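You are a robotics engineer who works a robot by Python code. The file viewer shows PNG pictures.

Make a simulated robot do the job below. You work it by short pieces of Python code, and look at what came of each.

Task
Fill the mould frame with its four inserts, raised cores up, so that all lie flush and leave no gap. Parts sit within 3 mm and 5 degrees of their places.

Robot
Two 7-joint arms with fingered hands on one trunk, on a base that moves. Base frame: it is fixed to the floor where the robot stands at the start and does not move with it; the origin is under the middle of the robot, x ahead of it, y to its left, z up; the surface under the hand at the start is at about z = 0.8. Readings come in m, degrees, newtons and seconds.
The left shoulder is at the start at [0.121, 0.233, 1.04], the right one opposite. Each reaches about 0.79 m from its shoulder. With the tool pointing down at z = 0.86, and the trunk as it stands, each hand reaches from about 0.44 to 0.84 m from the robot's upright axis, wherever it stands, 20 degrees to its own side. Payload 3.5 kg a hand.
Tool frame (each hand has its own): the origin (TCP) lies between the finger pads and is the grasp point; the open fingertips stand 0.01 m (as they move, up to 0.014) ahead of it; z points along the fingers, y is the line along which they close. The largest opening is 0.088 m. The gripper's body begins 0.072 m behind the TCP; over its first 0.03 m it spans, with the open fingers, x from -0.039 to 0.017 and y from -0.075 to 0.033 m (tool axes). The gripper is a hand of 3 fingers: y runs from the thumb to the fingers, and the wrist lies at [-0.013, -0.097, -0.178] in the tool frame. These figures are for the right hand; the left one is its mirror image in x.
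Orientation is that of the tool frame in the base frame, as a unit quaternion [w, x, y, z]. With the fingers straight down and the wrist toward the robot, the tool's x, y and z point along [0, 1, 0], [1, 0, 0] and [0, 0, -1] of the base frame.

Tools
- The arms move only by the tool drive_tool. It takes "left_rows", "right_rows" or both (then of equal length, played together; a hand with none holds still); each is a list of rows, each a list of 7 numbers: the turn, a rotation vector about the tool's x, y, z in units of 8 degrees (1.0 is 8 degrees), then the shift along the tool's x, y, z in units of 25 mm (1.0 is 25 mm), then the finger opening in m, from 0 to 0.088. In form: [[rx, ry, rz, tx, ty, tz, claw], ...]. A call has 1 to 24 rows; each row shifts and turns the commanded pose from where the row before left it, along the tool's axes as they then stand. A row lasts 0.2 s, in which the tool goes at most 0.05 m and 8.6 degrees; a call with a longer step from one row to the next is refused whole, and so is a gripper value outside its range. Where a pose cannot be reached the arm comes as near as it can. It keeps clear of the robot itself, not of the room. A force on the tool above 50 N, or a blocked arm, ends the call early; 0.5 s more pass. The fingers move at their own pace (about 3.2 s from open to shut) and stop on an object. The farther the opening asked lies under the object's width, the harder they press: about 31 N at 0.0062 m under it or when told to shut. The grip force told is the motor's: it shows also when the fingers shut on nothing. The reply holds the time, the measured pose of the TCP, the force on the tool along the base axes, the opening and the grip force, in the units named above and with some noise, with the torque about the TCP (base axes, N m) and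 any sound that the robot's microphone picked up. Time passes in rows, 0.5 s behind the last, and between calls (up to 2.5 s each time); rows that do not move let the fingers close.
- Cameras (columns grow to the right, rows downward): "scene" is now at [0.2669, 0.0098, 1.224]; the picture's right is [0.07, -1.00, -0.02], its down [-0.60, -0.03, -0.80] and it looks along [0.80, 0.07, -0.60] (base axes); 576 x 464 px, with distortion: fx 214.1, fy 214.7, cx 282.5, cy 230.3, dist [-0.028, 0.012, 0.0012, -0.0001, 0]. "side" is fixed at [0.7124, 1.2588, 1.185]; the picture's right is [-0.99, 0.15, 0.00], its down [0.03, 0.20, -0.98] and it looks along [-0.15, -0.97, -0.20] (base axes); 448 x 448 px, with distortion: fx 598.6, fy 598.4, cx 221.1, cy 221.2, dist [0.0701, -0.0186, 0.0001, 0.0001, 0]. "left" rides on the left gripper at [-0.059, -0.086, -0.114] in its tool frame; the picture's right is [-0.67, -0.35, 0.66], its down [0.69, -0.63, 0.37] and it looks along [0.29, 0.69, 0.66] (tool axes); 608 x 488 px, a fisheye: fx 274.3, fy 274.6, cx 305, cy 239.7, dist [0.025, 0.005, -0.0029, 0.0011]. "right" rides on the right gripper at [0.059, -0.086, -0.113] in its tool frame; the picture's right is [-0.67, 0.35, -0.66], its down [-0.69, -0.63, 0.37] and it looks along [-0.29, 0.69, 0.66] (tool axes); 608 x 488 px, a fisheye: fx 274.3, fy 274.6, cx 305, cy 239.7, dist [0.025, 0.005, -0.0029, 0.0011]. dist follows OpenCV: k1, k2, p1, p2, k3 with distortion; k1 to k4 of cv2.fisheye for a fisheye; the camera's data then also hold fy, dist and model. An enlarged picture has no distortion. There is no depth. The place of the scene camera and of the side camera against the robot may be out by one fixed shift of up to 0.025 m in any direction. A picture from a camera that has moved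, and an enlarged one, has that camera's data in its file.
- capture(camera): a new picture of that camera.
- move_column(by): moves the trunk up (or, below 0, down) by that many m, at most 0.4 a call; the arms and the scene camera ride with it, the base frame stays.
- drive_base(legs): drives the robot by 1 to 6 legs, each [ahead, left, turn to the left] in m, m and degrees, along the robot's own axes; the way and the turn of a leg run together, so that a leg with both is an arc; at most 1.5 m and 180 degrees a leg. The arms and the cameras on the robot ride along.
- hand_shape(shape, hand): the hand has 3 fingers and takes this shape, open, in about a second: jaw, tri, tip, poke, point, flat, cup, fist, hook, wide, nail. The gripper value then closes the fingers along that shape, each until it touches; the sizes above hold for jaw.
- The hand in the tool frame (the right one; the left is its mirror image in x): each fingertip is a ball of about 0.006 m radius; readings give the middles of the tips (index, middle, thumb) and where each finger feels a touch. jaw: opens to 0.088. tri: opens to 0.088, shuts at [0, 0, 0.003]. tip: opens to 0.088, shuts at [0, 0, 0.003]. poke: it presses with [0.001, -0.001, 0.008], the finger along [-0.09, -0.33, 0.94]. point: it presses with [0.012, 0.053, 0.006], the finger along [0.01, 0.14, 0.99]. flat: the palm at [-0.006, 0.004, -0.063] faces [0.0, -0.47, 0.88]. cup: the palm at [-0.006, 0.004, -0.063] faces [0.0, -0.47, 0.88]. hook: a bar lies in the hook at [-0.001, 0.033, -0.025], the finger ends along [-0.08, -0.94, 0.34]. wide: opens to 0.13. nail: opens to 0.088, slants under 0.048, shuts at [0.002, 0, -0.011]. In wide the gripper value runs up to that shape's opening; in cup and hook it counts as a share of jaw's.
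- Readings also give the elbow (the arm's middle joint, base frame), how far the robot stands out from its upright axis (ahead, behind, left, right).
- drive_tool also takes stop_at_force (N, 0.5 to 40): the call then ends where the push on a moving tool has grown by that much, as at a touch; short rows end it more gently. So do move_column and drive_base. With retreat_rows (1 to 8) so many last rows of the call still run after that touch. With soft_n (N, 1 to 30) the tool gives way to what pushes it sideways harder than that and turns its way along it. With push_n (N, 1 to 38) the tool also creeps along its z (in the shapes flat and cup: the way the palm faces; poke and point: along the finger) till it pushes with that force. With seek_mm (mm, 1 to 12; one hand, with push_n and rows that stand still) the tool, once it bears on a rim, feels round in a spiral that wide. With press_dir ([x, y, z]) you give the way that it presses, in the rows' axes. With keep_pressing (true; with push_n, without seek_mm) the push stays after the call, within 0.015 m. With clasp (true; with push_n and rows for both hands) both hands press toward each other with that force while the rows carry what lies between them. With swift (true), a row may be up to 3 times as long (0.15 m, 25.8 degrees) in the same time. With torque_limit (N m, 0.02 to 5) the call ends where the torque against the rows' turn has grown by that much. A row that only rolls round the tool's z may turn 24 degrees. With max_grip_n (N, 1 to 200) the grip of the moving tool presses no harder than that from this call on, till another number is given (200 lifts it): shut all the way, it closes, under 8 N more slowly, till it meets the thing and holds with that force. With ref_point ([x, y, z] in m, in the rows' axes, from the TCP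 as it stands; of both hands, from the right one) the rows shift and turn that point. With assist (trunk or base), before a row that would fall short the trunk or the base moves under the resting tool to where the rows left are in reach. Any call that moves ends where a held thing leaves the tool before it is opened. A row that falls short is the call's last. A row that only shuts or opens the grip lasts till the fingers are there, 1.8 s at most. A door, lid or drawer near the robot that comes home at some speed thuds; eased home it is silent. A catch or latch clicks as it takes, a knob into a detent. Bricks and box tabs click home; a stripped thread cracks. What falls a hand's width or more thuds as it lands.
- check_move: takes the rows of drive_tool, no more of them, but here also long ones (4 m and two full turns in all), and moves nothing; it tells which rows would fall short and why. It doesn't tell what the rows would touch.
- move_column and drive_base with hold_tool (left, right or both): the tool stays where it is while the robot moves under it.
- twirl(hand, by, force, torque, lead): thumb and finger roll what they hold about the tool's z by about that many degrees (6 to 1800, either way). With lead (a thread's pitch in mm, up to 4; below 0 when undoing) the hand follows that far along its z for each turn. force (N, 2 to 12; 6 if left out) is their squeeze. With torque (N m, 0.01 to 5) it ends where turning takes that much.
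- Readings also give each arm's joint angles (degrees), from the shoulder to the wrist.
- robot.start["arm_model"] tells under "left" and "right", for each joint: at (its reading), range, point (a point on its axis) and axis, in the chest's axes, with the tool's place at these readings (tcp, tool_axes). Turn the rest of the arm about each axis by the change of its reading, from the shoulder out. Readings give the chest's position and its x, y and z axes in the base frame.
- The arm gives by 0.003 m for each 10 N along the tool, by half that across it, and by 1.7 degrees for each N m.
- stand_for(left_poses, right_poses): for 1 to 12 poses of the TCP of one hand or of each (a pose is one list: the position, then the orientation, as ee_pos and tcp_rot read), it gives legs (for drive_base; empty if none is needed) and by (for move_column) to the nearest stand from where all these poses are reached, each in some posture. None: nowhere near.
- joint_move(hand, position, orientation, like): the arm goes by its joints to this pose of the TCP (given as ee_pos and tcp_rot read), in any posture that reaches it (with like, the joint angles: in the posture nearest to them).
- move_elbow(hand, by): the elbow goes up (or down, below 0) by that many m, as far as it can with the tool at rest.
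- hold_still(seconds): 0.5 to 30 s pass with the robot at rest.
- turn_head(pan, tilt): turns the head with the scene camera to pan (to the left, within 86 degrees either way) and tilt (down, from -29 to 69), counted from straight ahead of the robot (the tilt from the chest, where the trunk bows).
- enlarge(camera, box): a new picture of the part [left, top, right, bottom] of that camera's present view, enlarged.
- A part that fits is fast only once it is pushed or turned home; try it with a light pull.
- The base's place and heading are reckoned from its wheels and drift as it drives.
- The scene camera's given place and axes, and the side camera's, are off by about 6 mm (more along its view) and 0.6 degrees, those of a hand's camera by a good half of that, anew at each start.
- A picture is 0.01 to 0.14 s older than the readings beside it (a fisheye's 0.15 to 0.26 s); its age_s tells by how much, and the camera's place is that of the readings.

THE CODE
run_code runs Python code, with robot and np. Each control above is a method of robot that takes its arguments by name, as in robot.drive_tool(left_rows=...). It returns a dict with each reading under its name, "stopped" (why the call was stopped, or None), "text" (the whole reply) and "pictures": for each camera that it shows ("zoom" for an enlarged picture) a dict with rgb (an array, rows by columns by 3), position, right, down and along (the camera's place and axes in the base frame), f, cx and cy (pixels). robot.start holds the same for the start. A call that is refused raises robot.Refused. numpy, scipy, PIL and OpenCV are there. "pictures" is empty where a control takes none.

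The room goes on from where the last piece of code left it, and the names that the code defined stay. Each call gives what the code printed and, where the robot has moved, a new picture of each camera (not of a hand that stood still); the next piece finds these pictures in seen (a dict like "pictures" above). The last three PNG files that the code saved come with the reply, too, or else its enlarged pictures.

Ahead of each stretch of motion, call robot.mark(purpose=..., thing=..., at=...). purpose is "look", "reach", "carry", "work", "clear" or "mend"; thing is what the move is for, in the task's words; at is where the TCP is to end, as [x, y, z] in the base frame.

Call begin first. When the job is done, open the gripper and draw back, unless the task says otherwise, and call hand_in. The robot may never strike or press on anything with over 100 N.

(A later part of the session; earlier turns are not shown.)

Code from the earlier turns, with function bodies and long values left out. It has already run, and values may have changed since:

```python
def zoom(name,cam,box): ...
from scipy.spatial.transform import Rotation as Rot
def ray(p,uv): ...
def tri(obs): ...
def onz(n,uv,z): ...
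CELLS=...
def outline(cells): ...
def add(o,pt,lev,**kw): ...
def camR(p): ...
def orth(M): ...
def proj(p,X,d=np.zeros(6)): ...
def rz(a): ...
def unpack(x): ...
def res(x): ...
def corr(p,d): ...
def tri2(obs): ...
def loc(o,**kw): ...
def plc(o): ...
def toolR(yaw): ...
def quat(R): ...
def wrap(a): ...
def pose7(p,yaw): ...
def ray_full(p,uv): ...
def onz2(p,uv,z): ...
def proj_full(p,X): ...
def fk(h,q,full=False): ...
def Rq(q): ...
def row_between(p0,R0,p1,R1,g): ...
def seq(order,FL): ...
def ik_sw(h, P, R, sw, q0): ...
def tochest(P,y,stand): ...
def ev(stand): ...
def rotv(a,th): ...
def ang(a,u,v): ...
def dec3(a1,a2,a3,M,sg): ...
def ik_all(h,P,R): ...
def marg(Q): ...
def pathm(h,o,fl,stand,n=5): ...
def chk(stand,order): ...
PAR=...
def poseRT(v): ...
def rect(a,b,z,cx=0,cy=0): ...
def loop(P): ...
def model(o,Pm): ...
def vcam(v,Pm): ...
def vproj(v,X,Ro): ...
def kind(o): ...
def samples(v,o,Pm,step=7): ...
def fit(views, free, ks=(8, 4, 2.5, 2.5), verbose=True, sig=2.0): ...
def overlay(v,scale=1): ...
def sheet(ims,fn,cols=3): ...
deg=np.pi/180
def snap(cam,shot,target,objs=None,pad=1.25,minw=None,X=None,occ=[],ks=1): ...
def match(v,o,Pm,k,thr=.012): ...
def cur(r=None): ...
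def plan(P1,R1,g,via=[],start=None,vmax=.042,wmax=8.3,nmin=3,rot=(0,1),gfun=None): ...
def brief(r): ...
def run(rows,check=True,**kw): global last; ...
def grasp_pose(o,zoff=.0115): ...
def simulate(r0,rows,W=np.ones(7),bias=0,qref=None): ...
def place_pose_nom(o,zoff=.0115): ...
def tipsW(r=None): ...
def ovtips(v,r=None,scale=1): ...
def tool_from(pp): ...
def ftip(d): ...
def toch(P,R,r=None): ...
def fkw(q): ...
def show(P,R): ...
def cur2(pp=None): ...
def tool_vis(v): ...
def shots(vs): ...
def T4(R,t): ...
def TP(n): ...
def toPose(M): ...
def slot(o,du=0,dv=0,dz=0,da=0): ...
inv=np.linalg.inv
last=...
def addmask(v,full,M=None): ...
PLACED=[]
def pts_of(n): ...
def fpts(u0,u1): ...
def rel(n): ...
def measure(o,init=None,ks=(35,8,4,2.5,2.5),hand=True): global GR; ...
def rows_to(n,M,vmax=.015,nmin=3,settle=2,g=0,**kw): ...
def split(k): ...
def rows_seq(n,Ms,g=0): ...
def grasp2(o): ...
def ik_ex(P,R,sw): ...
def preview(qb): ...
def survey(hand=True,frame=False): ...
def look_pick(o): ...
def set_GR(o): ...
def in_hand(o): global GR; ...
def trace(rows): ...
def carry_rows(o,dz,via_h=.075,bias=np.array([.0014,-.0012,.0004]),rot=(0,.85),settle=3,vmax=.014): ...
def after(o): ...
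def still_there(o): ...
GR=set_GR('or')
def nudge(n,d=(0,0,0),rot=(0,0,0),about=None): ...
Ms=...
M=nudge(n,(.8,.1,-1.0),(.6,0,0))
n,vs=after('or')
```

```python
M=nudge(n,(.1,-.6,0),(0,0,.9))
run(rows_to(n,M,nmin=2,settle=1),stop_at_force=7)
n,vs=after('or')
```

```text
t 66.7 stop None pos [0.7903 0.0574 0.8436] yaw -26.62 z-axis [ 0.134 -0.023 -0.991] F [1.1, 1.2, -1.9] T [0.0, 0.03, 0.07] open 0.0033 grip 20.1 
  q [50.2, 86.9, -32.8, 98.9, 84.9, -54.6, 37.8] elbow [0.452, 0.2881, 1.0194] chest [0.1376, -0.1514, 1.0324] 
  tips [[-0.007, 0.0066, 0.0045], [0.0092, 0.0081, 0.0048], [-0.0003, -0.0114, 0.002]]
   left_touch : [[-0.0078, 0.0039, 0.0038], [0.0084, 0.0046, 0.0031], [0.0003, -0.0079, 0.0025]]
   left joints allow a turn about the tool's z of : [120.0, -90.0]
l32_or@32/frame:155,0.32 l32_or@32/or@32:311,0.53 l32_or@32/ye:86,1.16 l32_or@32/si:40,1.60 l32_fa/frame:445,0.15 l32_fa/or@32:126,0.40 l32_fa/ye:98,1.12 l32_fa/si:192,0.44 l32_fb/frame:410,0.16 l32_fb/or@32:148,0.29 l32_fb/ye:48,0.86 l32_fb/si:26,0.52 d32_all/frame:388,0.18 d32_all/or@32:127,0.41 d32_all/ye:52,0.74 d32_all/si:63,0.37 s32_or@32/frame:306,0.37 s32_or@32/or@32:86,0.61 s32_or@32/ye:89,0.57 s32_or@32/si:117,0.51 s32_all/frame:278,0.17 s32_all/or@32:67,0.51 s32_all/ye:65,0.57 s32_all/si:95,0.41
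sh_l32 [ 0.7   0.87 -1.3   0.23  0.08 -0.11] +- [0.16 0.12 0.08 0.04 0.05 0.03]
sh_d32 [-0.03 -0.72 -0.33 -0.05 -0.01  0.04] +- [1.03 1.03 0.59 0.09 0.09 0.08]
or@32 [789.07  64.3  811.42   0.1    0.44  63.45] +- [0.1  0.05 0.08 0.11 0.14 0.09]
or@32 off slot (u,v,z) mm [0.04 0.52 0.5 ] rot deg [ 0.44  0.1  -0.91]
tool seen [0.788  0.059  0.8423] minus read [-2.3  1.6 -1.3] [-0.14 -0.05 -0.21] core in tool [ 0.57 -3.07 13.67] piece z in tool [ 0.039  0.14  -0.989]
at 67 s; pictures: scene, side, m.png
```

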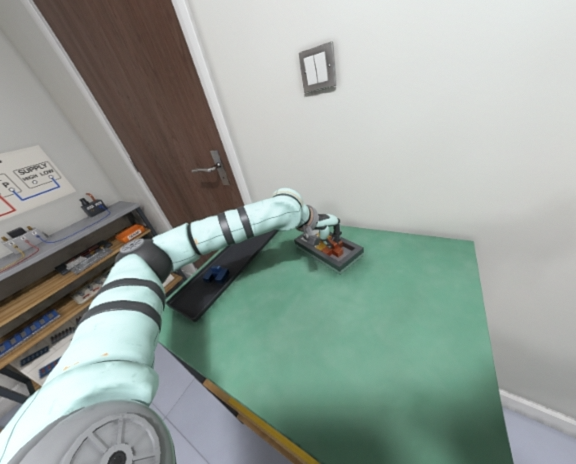

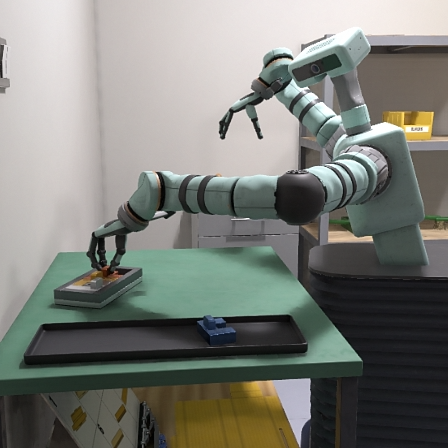

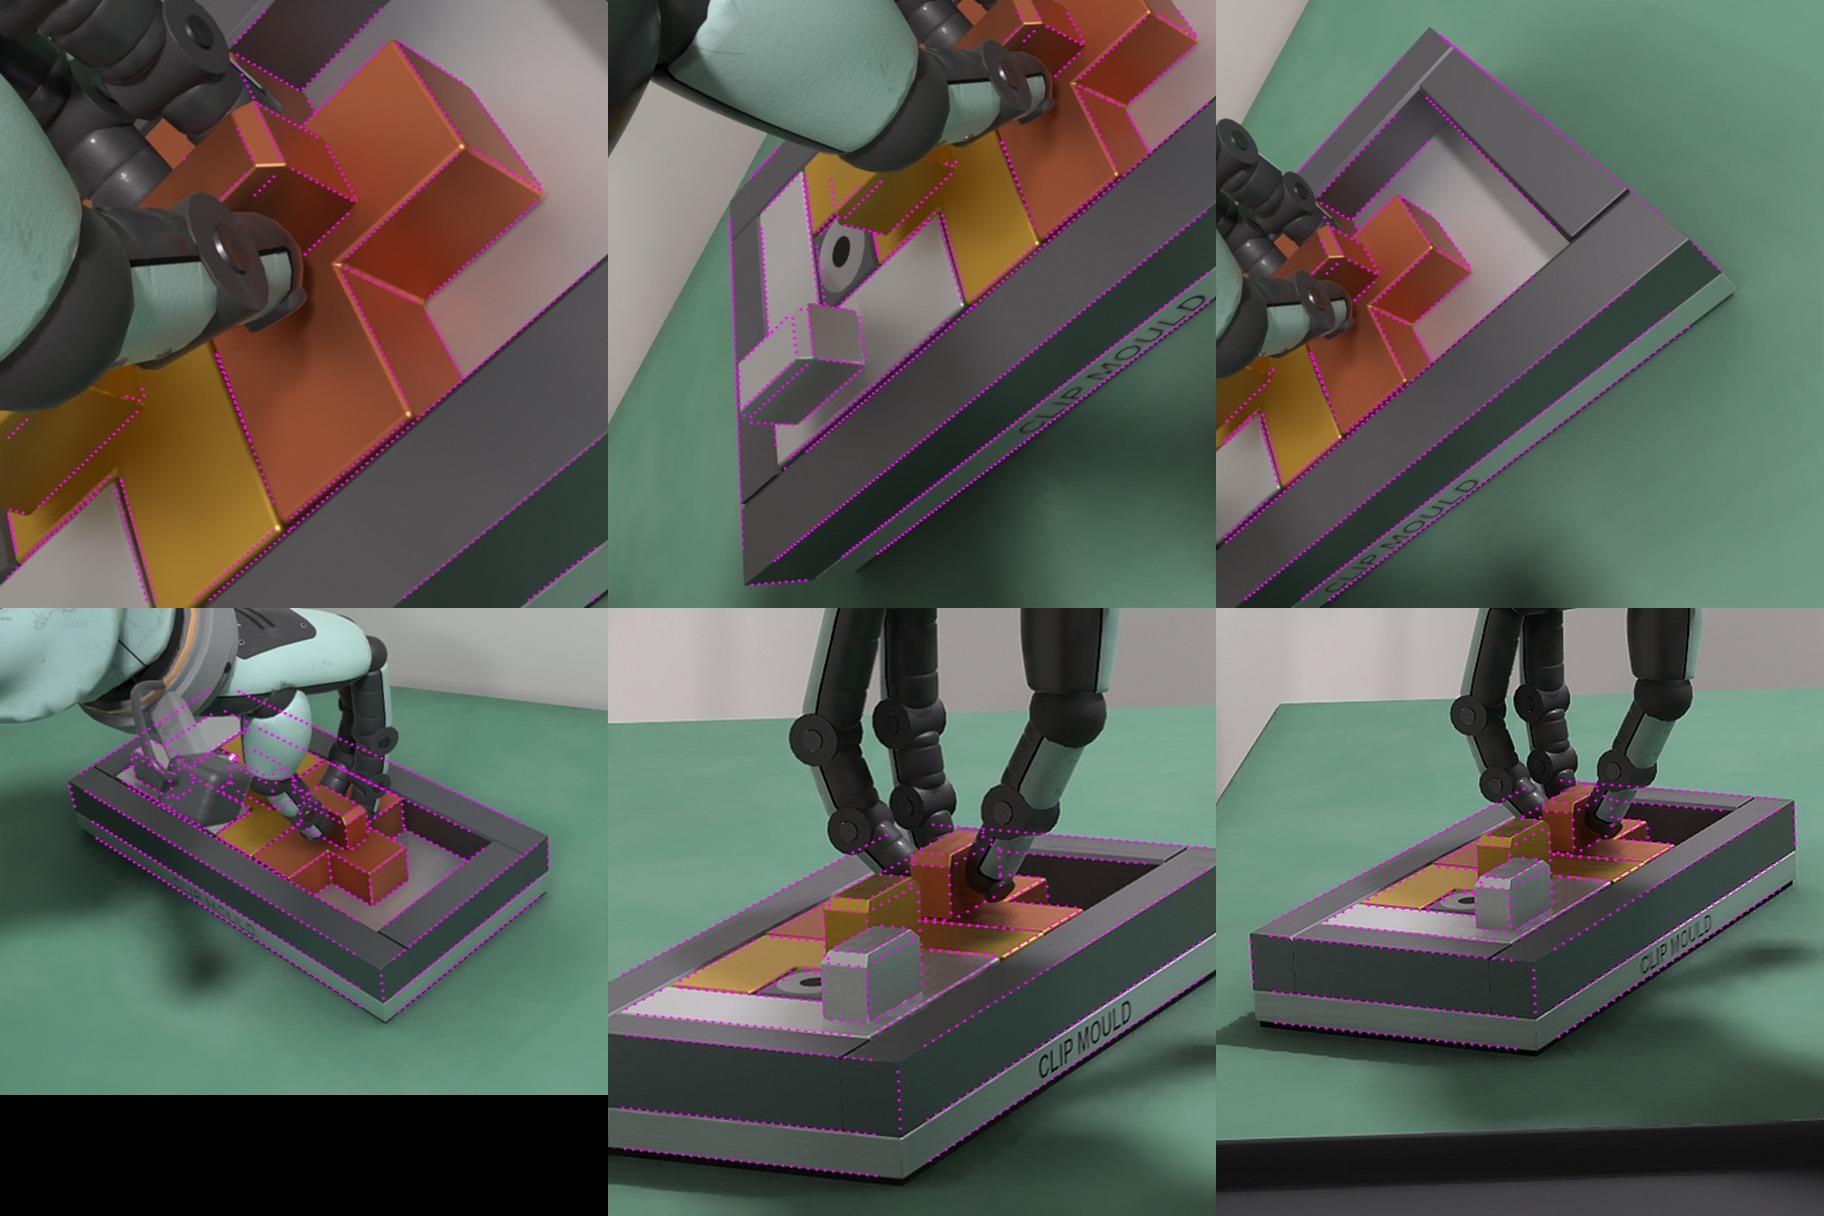

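```python
M=nudge(n,(1.5,-.4,-.2),(0,0,2.0))
run(rows_to(n,M,nmin=4,settle=2),stop_at_force=7)
n,vs=after('or')
```

```text
t 68.1 stop None pos [0.7897 0.0585 0.8435] yaw -24.60 z-axis [ 0.136 -0.024 -0.99 ] F [-3.3, -0.1, 0.0] T [0.01, 0.05, 0.0] open 0.0033 grip 20.0 
  q [50.3, 86.6, -33.0, 99.2, 82.7, -55.3, 41.3] elbow [0.4567, 0.2934, 1.0172] chest [0.1379, -0.154, 1.0332] 
  tips [[-0.007, 0.0066, 0.0045], [0.0102, 0.0087, 0.003], [-0.0012, -0.0107, 0.0019]]
   left_mean force : [-2.32, -1.01, -0.29]
   left_touch : [[-0.0079, 0.0041, 0.0036], [0.0105, 0.005, 0.0024], [-0.0018, -0.0077, 0.0033]]
   right_mean force : [0.17, 0.09, 0.23]
   left joints allow a turn about the tool's z of : [120.0, -90.0]
l33_or@33/frame:186,0.13 l33_or@33/or@33:310,0.60 l33_or@33/ye:62,0.97 l33_or@33/si:28,1.36 l33_fa/frame:439,0.13 l33_fa/or@33:132,0.36 l33_fa/ye:87,0.82 l33_fa/si:196,0.61 l33_fb/frame:410,0.16 l33_fb/or@33:149,0.31 l33_fb/ye:38,1.05 l33_fb/si:23,0.44 d33_all/frame:387,0.17 d33_all/or@33:125,0.36 d33_all/ye:44,0.63 d33_all/si:66,0.36 s33_or@33/frame:305,0.18 s33_or@33/or@33:84,0.55 s33_or@33/ye:88,0.60 s33_or@33/si:117,0.45 s33_all/frame:272,0.18 s33_all/or@33:66,0.34 s33_all/ye:66,0.59 s33_all/si:96,0.41
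sh_l33 [ 1.58  1.43 -1.12  0.   -0.07 -0.17] +- [0.16 0.12 0.08 0.04 0.05 0.03]
sh_d33 [-0.1  -0.61 -0.28 -0.05  0.01  0.02] +- [1.03 1.03 0.58 0.08 0.09 0.08]
or@33 [789.46  64.46 811.47   0.22   0.33  64.11] +- [0.09 0.05 0.08 0.11 0.13 0.09]
or@33 off slot (u,v,z) mm [0.41 0.24 0.56] rot deg [ 0.4  -0.06 -0.24]
tool seen [0.789  0.0591 0.8421] minus read [-0.7  0.6 -1.4] [ 0.02 -0.2   0.13] core in tool [ 0.37 -3.59 13.3 ] piece z in tool [ 0.035  0.144 -0.989]
at 68 s; pictures: scene, side, m.png
```

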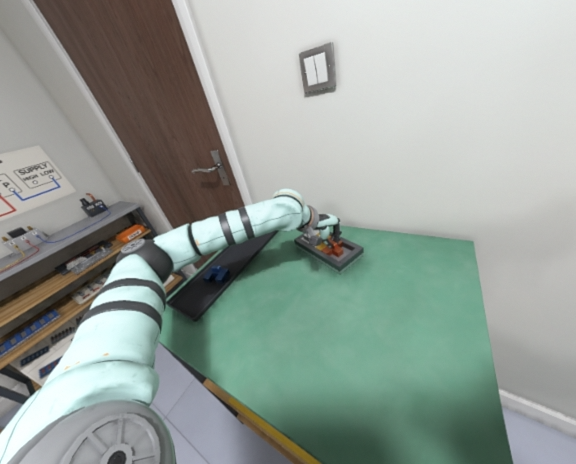

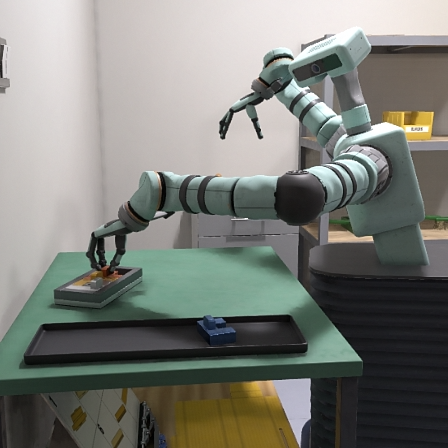

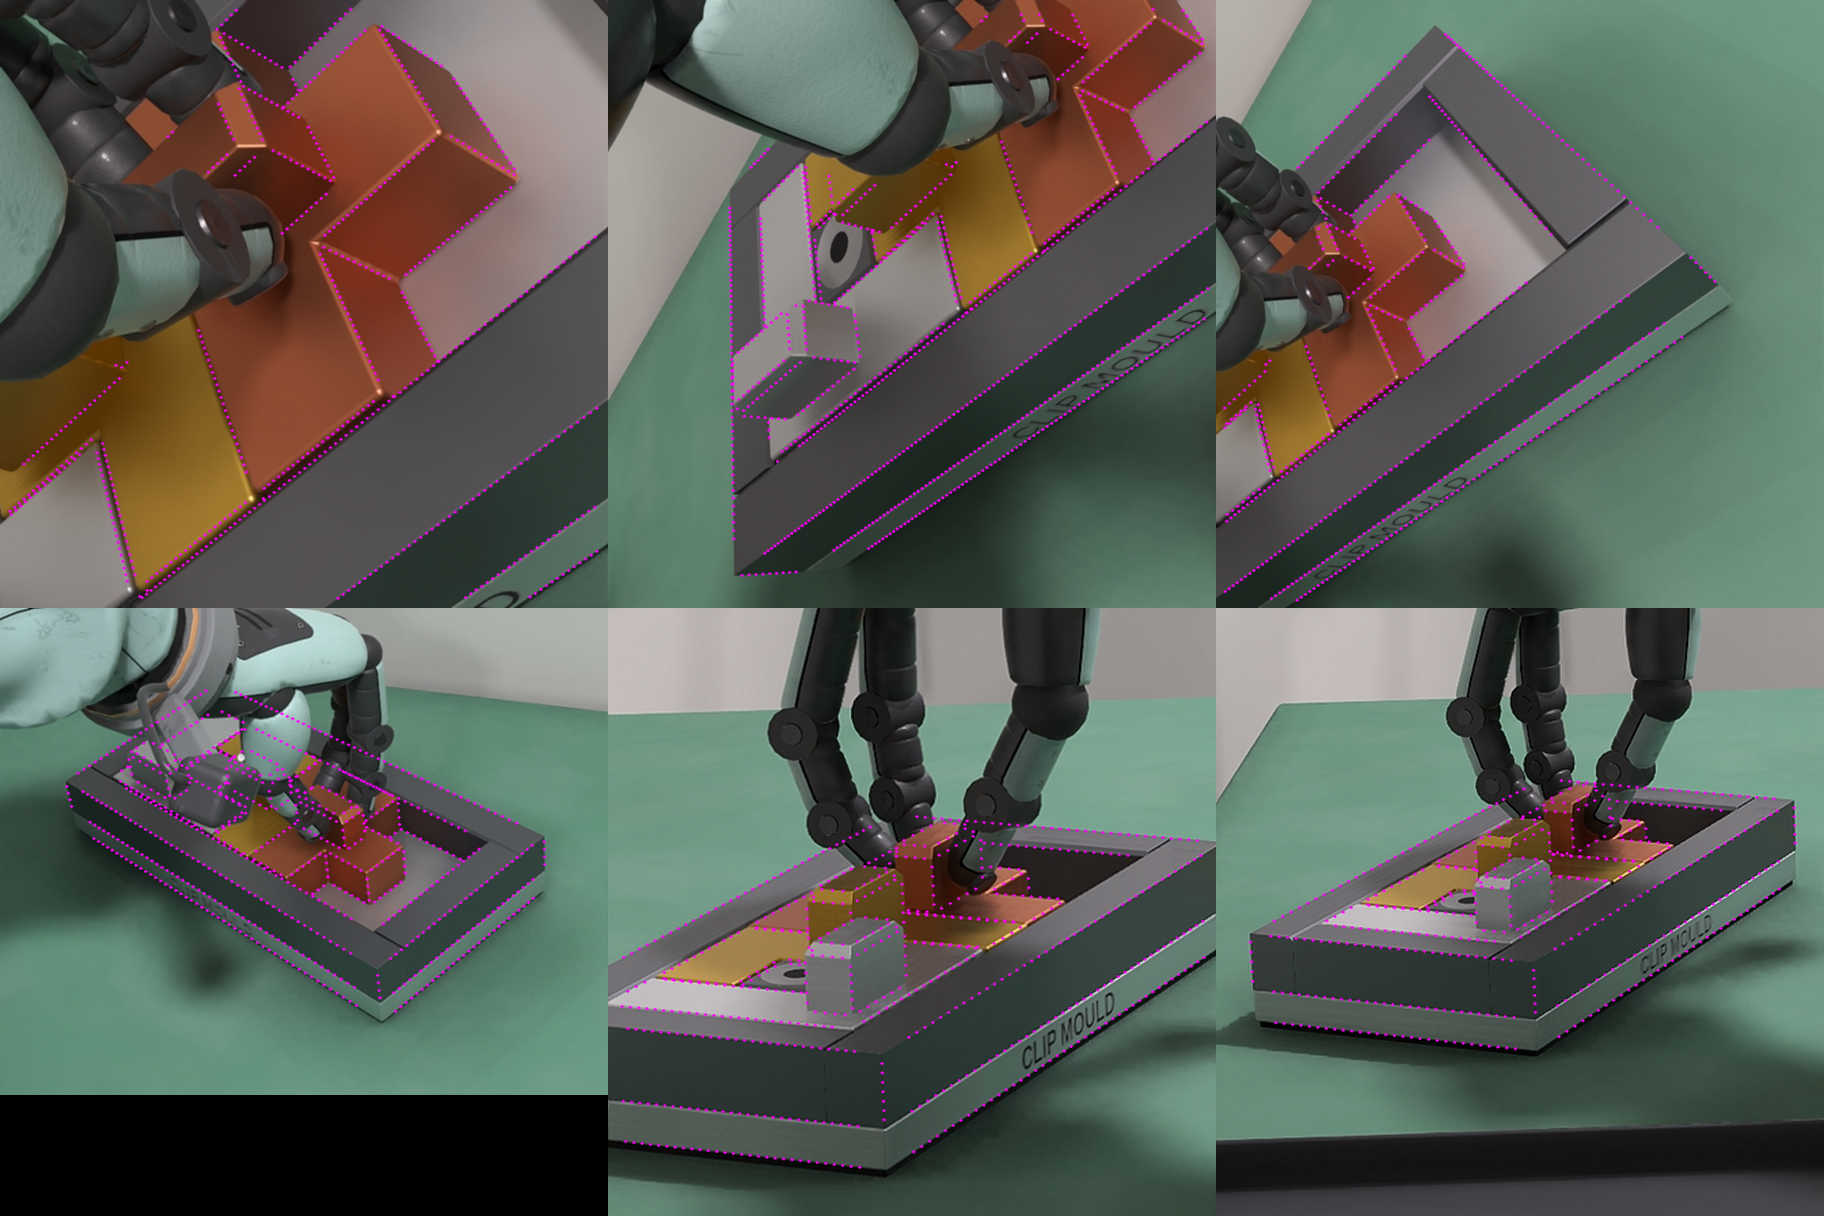

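```python
PAR['or']=PAR[n].copy();PAR['or'][3:5]=0;PLACED.append('or')
p,R=cur()
robot.mark(purpose='clear',thing='orange insert',at=list(map(float,p+[-.006,.008,.05])))
run([[0,0,0,0,0,0,.024]]+plan(p+[-.006,.008,.05],toolR(-22*deg),.028,via=[p+[0,0,.035]],vmax=.025,rot=(.3,1)))
VS3=survey()
P,R=grasp2('bl');rows=plan(P+[0,0,.028],R,.030,via=[P+[0.02,-.03,.08]],vmax=.04);print(len(rows),P)
print(robot.check_move(left_rows=rows+[[0,0,0,0,0,1.2,.03]])['text'])
for q,e in simulate(last,rows+[[0,0,0,0,0,1.2,.03]])[1::2]: print(q.round(0),e.round(3))
_=show(P,R)
Tg=slot('bl')@inv(set_GR('bl'));print(Tg[:3,3]);_=show(Tg[:3,3],Tg[:3,:3])
```

```text
t 71.0 stop None pos [0.7856 0.067  0.893 ] yaw -22.33 z-axis [-0.002 -0.001 -1.   ] F [-0.4, -0.9, 0.3] T [0.02, -0.01, 0.0] open 0.0263 grip 0.0 
  q [60.7, 87.6, -34.1, 94.5, 99.5, -72.5, 41.7] elbow [0.4627, 0.2816, 1.039] chest [0.1365, -0.1531, 1.0328] 
  tips [[-0.0056, 0.0201, 0.0039], [0.0096, 0.0202, 0.0037], [0.0, -0.0206, 0.0037]]
   left joints allow a turn about the tool's z of : [100.0, -90.0]
l34_ye/frame:258,0.43 l34_ye/ye:105,0.30 l34_ye/si:230,0.62 l34_ye/or:269,0.72 l34_si/frame:407,0.32 l34_si/ye:86,0.31 l34_si/si:256,0.65 l34_si/or:42,1.41 l34_or/frame:240,0.32 l34_or/ye:102,0.23 l34_or/si:48,1.66 l34_or/or:418,0.67 l34_fa/frame:375,0.21 l34_fa/ye:74,0.31 l34_fa/si:172,0.46 l34_fa/or:230,0.67 l34_fb/frame:430,0.26 l34_fb/ye:55,0.34 l34_fb/si:32,0.71 l34_fb/or:234,0.56 d34_all/frame:407,0.18 d34_all/ye:88,0.38 d34_all/si:86,0.21 d34_all/or:132,0.33 s34_all/frame:287,0.14 s34_all/ye:61,0.44 s34_all/si:91,0.36 s34_all/or:72,0.37
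sh_l34 [ 1.    1.66 -1.1   0.18 -0.37 -0.16] +- [0.23 0.13 0.06 0.03 0.05 0.03]
sh_d34 [-0.01 -0.12 -0.05 -0.02  0.   -0.02] +- [0.55 0.54 0.43 0.05 0.05 0.06]
ye [798.74  84.   811.32  -0.16   0.22 -25.45] +- [0.1  0.08 0.13 0.15 0.13 0.1 ]
si [ 808.03  152.83  811.53   -0.01    0.2  -115.95] +- [0.1  0.08 0.1  0.12 0.12 0.08]
or [789.86  64.41 811.55   0.24   0.31  64.35] +- [0.08 0.05 0.1  0.1  0.08 0.07]
ye off slot (u,v,z) mm [0.12 0.38 0.36] rot deg [0.13 0.24 0.19]
si off slot (u,v,z) mm [ 0.26 -0.14  0.63] rot deg [ 0.17  0.09 -0.31]
or off slot (u,v,z) mm [ 0.56 -0.15  0.64] rot deg [ 0.38 -0.09 -0.  ]
11 [0.6178 0.3602 0.8336]
every row is in reach
left fingertips at the last pose, as now bent (base frame): [[0.636, 0.358, 0.827], [0.632, 0.373, 0.827], [0.595, 0.354, 0.827]]
[ 53.  97. -32. 100. 101. -66.  43.] [0.43  0.302 1.07 ]
[ 41. 117. -36. 106. 107. -46.  41.] [0.373 0.308 1.148]
[ 42. 131. -51. 110. 114. -30.  32.] [0.331 0.293 1.199]
[ 47. 137. -66. 111. 120. -23.  24.] [0.3   0.288 1.214]
[ 51. 139. -79. 110. 122. -17.  18.] [0.284 0.292 1.213]
[ 42. 136. -79. 110. 115.  -7.  21.] [0.31  0.291 1.208]
   -80.0 [  19.   36.   69.  107.   80. -133.   33.] m 31.0 elbow [0.35 0.23 0.79]
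   -70.0 [  12.   39.   66.  107.   82. -125.   35.] m 39.0 elbow [0.32 0.26 0.8 ]
   -60.0 [   4.   43.   63.  107.   84. -117.   36.] m 47.0 elbow [0.29 0.28 0.82]
   -50.0 [  -4.   46.   60.  107.   85. -108.   37.] m 56.0 elbow [0.26 0.31 0.84]
   -40.0 [-12.  51.  58. 107.  86. -99.  38.] m 54.0 elbow [0.24 0.32 0.87]
   -30.0 [-20.  55.  57. 107.  87. -90.  38.] m 46.0 elbow [0.22 0.34 0.9 ]
   -20.0 [-28.  59.  56. 107.  88. -81.  39.] m 38.0 elbow [0.21 0.35 0.94]
   -10.0 [-37.  64.  56. 107.  89. -71.  39.] m 29.0 elbow [0.2  0.36 0.98]
   0.0 [-47.  68.  57. 107.  90. -62.  39.] m 19.0 elbow [0.2  0.37 1.02]
   10.0 [-58.  72.  60. 107.  91. -52.  39.] m 8.0 elbow [0.2  0.37 1.06]
   20.0 [-71.  76.  64. 107.  92. -43.  38.] m -5.0 elbow [0.21 0.36 1.1 ]
   30.0 [-85.  79.  70. 107.  94. -33.  38.] m -19.0 elbow [0.22 0.35 1.14]
   40.0 [-102.   81.   79.  107.   97.  -24.   36.] m -36.0 elbow [0.24 0.34 1.18]
   50.0 [-120.   82.   89.  107.  103.  -14.   31.] m -54.0 elbow [0.27 0.32 1.21]
   60.0 [-138.   81.   99.  107.  128.   -5.    6.] m -72.0 elbow [0.3  0.29 1.23]
   70.0 [-155.   79.  108.  107. -117.   -6. -103.] m -89.0 elbow [0.33 0.27 1.25]
   80.0 [-170.   77.  115.  107.  -94.  -16. -116.] m -104.0 elbow [0.36 0.25 1.26]
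[0.7684 0.0235 0.8407]
   -60.0 [  70.   46.    2.   49.  140. -157.  -24.] m 7.0 elbow [0.54 0.13 0.94]
   -50.0 [  70.   50.   -7.   49.  140. -147.  -32.] m 17.0 elbow [0.54 0.14 0.95]
   -40.0 [  71.   54.  -17.   49.  143. -138.  -38.] m 21.0 elbow [0.54 0.15 0.96]
   -30.0 [  73.   58.  -27.   49.  147. -130.  -44.] m 17.0 elbow [0.54 0.16 0.97]
   -20.0 [  76.   61.  -38.   49.  151. -124.  -49.] m 13.0 elbow [0.54 0.17 0.99]
   -10.0 [  80.   64.  -50.   49.  157. -118.  -54.] m 7.0 elbow [0.54 0.17 1.  ]
   0.0 [  85.   66.  -63.   49.  163. -112.  -59.] m 1.0 elbow [0.54 0.17 1.02]
   10.0 [  90.   68.  -76.   49.  169. -108.  -64.] m -5.0 elbow [0.54 0.17 1.04]
   20.0 [  97.   68.  -91.   49.  177. -104.  -69.] m -13.0 elbow [0.54 0.17 1.06]
   30.0 [ 103.   68. -105.   49. -175. -101.  -74.] m -11.0 elbow [0.54 0.16 1.08]
   40.0 [ 109.   66. -118.   49. -167.  -99.  -79.] m -3.0 elbow [0.55 0.15 1.09]
   50.0 [ 114.   64. -131.   49. -157.  -98.  -84.] m 7.0 elbow [0.55 0.14 1.11]
   60.0 [ 118.   61. -143.   49. -148.  -98.  -88.] m 4.0 elbow [0.55 0.12 1.12]
   70.0 [ 120.   57. -154.   49. -138.  -98.  -92.] m -7.0 elbow [0.55 0.11 1.12]
   80.0 [ 122.   54. -164.   49. -127. -100.  -95.] m -17.0 elbow [0.55 0.09 1.13]
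at 71 s; pictures: scene, left, side, s.png
```

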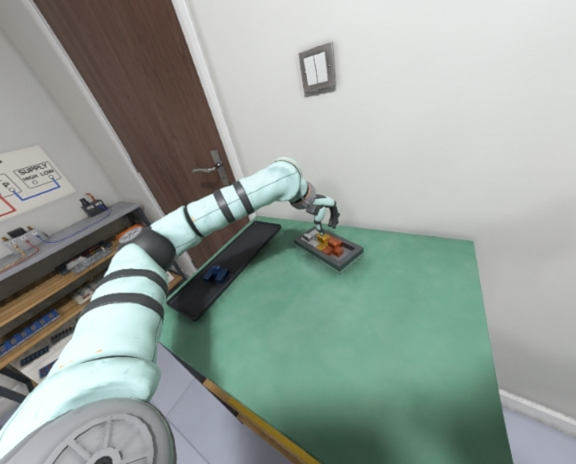

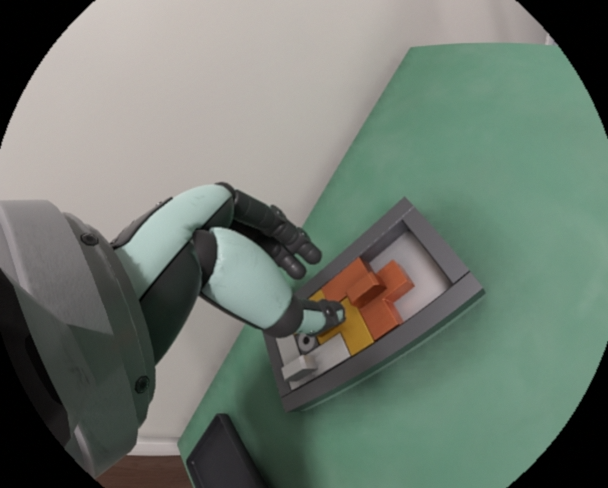

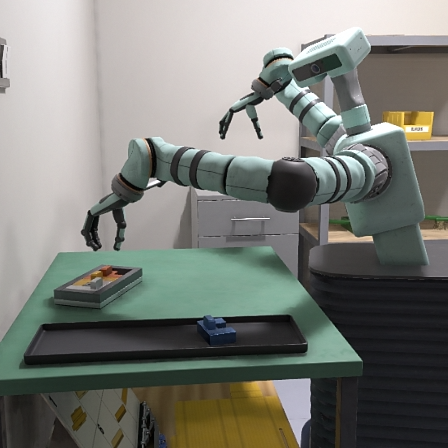

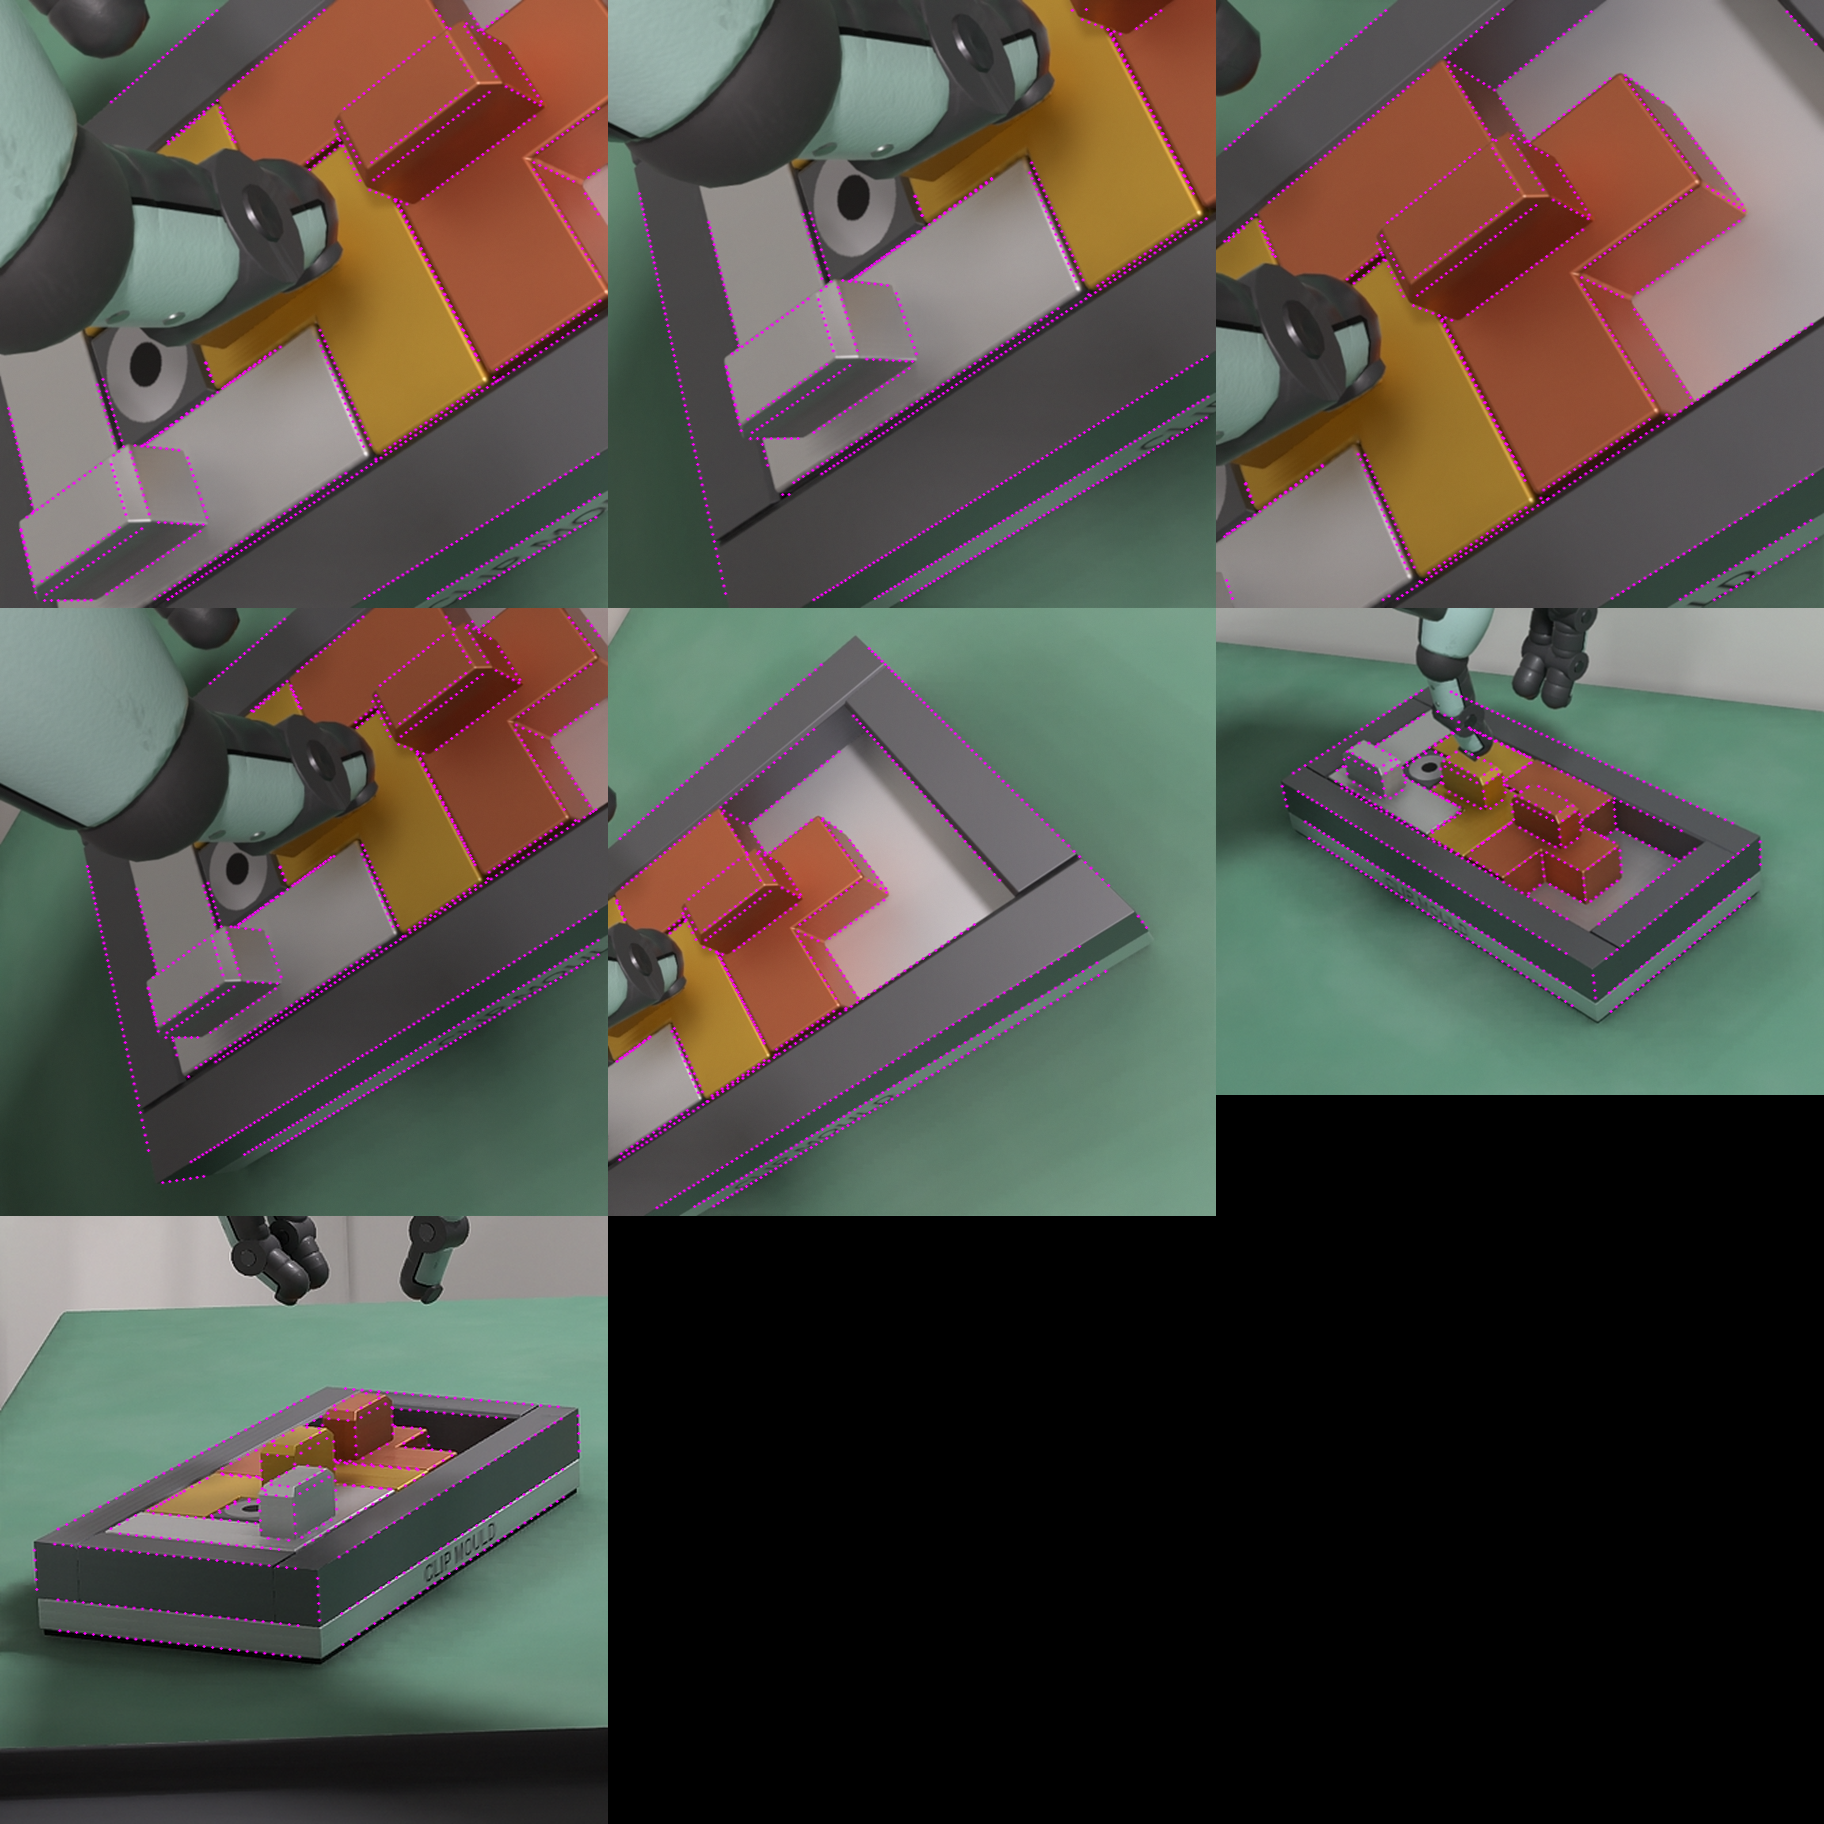

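```python
P,R=grasp2('bl');GRb=set_GR('bl');Tg=slot('bl')@inv(GRb);P2,R2=Tg[:3,3],Tg[:3,:3]
def longrows(L,start):
    p,R_=start;out=[]
    for a,b in L: out.append(row_between(p,R_,a,b,.03));p,R_=a,b
    return out
up=np.array([0,0,1.])
tail=longrows([(P,R),(P+.05*up,R),(P2+.06*up,R2),(P2,R2)],(P+.028*up,R))
print(robot.check_move(left_rows=rows+tail)['text'])
for sw in(-30,-20,-10): preview(ik_ex(P+[0,0,.05],R,sw))
S_=simulate(last,rows+[[0,0,0,0,0,1.1,.03],[0,0,0,0,0,-2,.03]]+plan(P2+.05*up,R2,0,start=(P+.05*up,R)))
for q,e in S_[12::2]: print(q.round(0),e.round(3))
fake=dict(last);fake['left_joint angles']=ik_ex(P+[0,0,.05],R,-20)
for q,e in simulate(fake,plan(P2+.05*up,R2,0,start=(P+.05*up,R)))[::2]: print('  ',q.round(0),e.round(3))
```

```text
every row is in reach
left fingertips at the last pose, as now bent (base frame): [[0.755, 0.007, 0.835], [0.769, 0.001, 0.835], [0.777, 0.042, 0.836]]
[-17.  64.  59. 105.  94. -98.  47.]
    [0.782 0.065 0.897] tilt 0.0 elbow [0.46 0.28 1.04]
    [0.768 0.072 0.882] tilt 3.0 elbow [0.45 0.29 1.01]
    [0.754 0.097 0.871] tilt 5.0 elbow [0.43 0.3  0.98]
    [0.736 0.142 0.863] tilt 7.0 elbow [0.4  0.31 0.95]
    [0.71  0.204 0.859] tilt 7.0 elbow [0.36 0.33 0.94]
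    [0.672 0.28  0.864] tilt 4.0 elbow [0.31 0.34 0.93]
    [0.618 0.36  0.884] tilt 0.0 elbow [0.26 0.35 0.94]
[-27.  69.  60. 105.  95. -88.  46.]
    [0.782 0.065 0.897] tilt 0.0 elbow [0.46 0.28 1.04]
    [0.767 0.077 0.875] tilt 3.0 elbow [0.45 0.29 1.01]
    [0.75  0.106 0.859] tilt 6.0 elbow [0.43 0.31 0.98]
    [0.73  0.153 0.848] tilt 8.0 elbow [0.39 0.32 0.96]
    [0.702 0.215 0.846] tilt 8.0 elbow [0.35 0.34 0.95]
    [0.665 0.286 0.856] tilt 5.0 elbow [0.3  0.35 0.96]
    [0.618 0.36  0.884] tilt 0.0 elbow [0.25 0.36 0.97]
[-38.  73.  62. 104.  96. -78.  45.]
    [0.782 0.065 0.897] tilt 0.0 elbow [0.46 0.28 1.04]
    [0.765 0.083 0.869] tilt 4.0 elbow [0.45 0.29 1.01]
    [0.746 0.117 0.848] tilt 8.0 elbow [0.42 0.31 0.98]
    [0.723 0.166 0.835] tilt 9.0 elbow [0.38 0.33 0.97]
    [0.694 0.227 0.835] tilt 9.0 elbow [0.33 0.35 0.97]
    [0.658 0.295 0.849] tilt 6.0 elbow [0.28 0.36 0.98]
    [0.618 0.36  0.884] tilt 0.0 elbow [0.24 0.37 1.01]
[ 54. 141. -80. 109. 124. -21.  18.] [0.272 0.292 1.214]
[ 63. 139. -82. 109. 127. -26.   8.] [0.269 0.305 1.197]
[ 74. 134. -85. 108. 134. -34.  -7.] [0.279 0.32  1.171]
[ 82. 128. -86. 105. 142. -43. -21.] [0.305 0.327 1.15 ]
[ 87. 121. -86. 101. 149. -52. -32.] [0.342 0.325 1.135]
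[ 89. 112. -84.  95. 155. -62. -40.] [0.386 0.314 1.121]
[ 92. 101. -83.  86. 161. -75. -47.] [0.434 0.291 1.107]
[ 94.  89. -81.  76. 166. -88. -53.] [0.482 0.254 1.093]
[  97.   77.  -81.   63.  171. -103.  -57.] [0.521 0.206 1.081]
   [-26.  69.  59. 105.  97. -88.  43.] [0.251 0.363 0.973]
   [-22.  71.  55. 104. 103. -86.  31.] [0.271 0.361 0.972]
   [-15.  75.  49. 101. 112. -85.  17.] [0.3   0.357 0.976]
   [ -6.  80.  38.  97. 121. -85.   3.] [0.336 0.35  0.986]
   [  9.  85.  22.  92. 131. -87. -10.] [0.376 0.335 1.   ]
   [ 32.  84.   1.  85. 139. -96. -20.] [0.424 0.309 0.998]
   [  52.   76.  -12.   76.  144. -111.  -25.] [0.474 0.266 0.986]
   [  68.   67.  -22.   64.  150. -126.  -29.] [0.518 0.211 0.987]
   [  76.   61.  -27.   54.  154. -136.  -32.] [0.54  0.171 0.996]
at 71 s; pictures: scene, side
```

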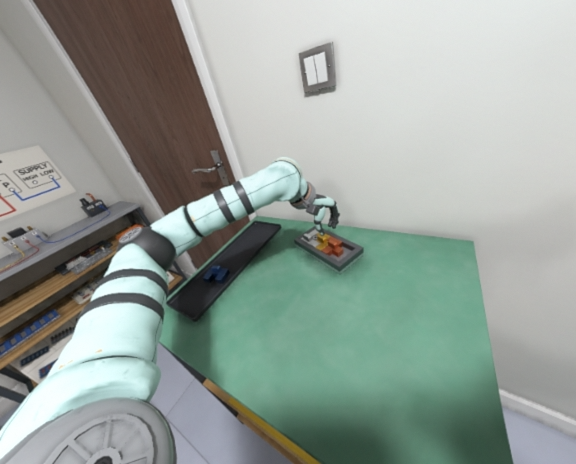

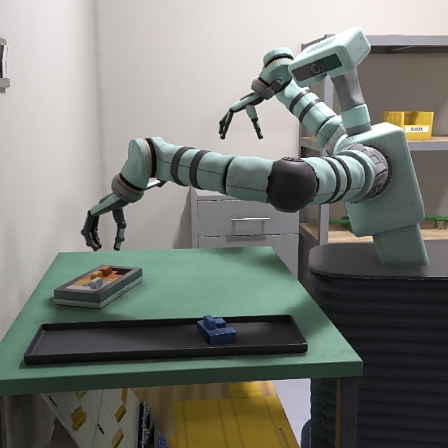

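```python
qb=ik_ex(P+[0,0,.07],R,-30);preview(qb)
robot.mark(purpose='reach',thing='blue insert',at=list(map(float,P)))
if still_there('bl'):
    last=robot.joint_move(hand='left',position=list(map(float,P+[0.001,-.001,.07])),orientation=quat(R),like=list(map(float,qb)));brief(last)
    pv,Rv=look_pick('bl')
```

```text
[ -18.   67.   62.  104.   97. -101.   48.]
    [0.782 0.065 0.897] tilt 0.0 elbow [0.46 0.28 1.04]
    [0.768 0.074 0.885] tilt 3.0 elbow [0.45 0.29 1.01]
    [0.753 0.102 0.877] tilt 5.0 elbow [0.43 0.3  0.98]
    [0.735 0.148 0.871] tilt 7.0 elbow [0.4  0.32 0.96]
    [0.709 0.21  0.872] tilt 7.0 elbow [0.36 0.33 0.95]
    [0.67  0.283 0.881] tilt 4.0 elbow [0.32 0.35 0.94]
    [0.618 0.36  0.904] tilt 0.0 elbow [0.27 0.36 0.95]
side shift [0 0]
t 73.5 stop None pos [0.6171 0.3583 0.9046] yaw 12.34 z-axis [-0.     0.003 -1.   ] F [-0.1, -0.8, 0.5] T [-0.01, 0.01, 0.03] open 0.0263 grip 0.0 
  q [-18.5, 66.7, 62.4, 105.2, 97.9, -100.9, 49.1] elbow [0.2631, 0.3587, 0.9501] chest [0.1367, -0.1514, 1.0322] 
  tips [[-0.0056, 0.0201, 0.0039], [0.0096, 0.0202, 0.0037], [0.0, -0.0206, 0.0037]]
l36_bl/bl:448,0.33 d36_bl/bl:212,0.48 s36_bl/bl:171,0.27 d36_frame/frame:329,0.16 d36_frame/ye:65,0.37 d36_frame/si:66,0.21 d36_frame/or:101,0.27
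sh_l36 [-0.14  0.21  0.58  0.1   0.08 -0.25] +- [0.48 0.49 0.3  0.13 0.13 0.09]
sh_d36 [-0.12 -0.26 -0.05 -0.02  0.    0.05] +- [0.56 0.51 0.22 0.05 0.05 0.02]
seen-read [ 1.4  0.3 -1.4] [-0.27 -0.06  0.01] to go (tool axes) [ 1.8 -0.4 69.6]
at 74 s; pictures: scene, left, side, p.png
```

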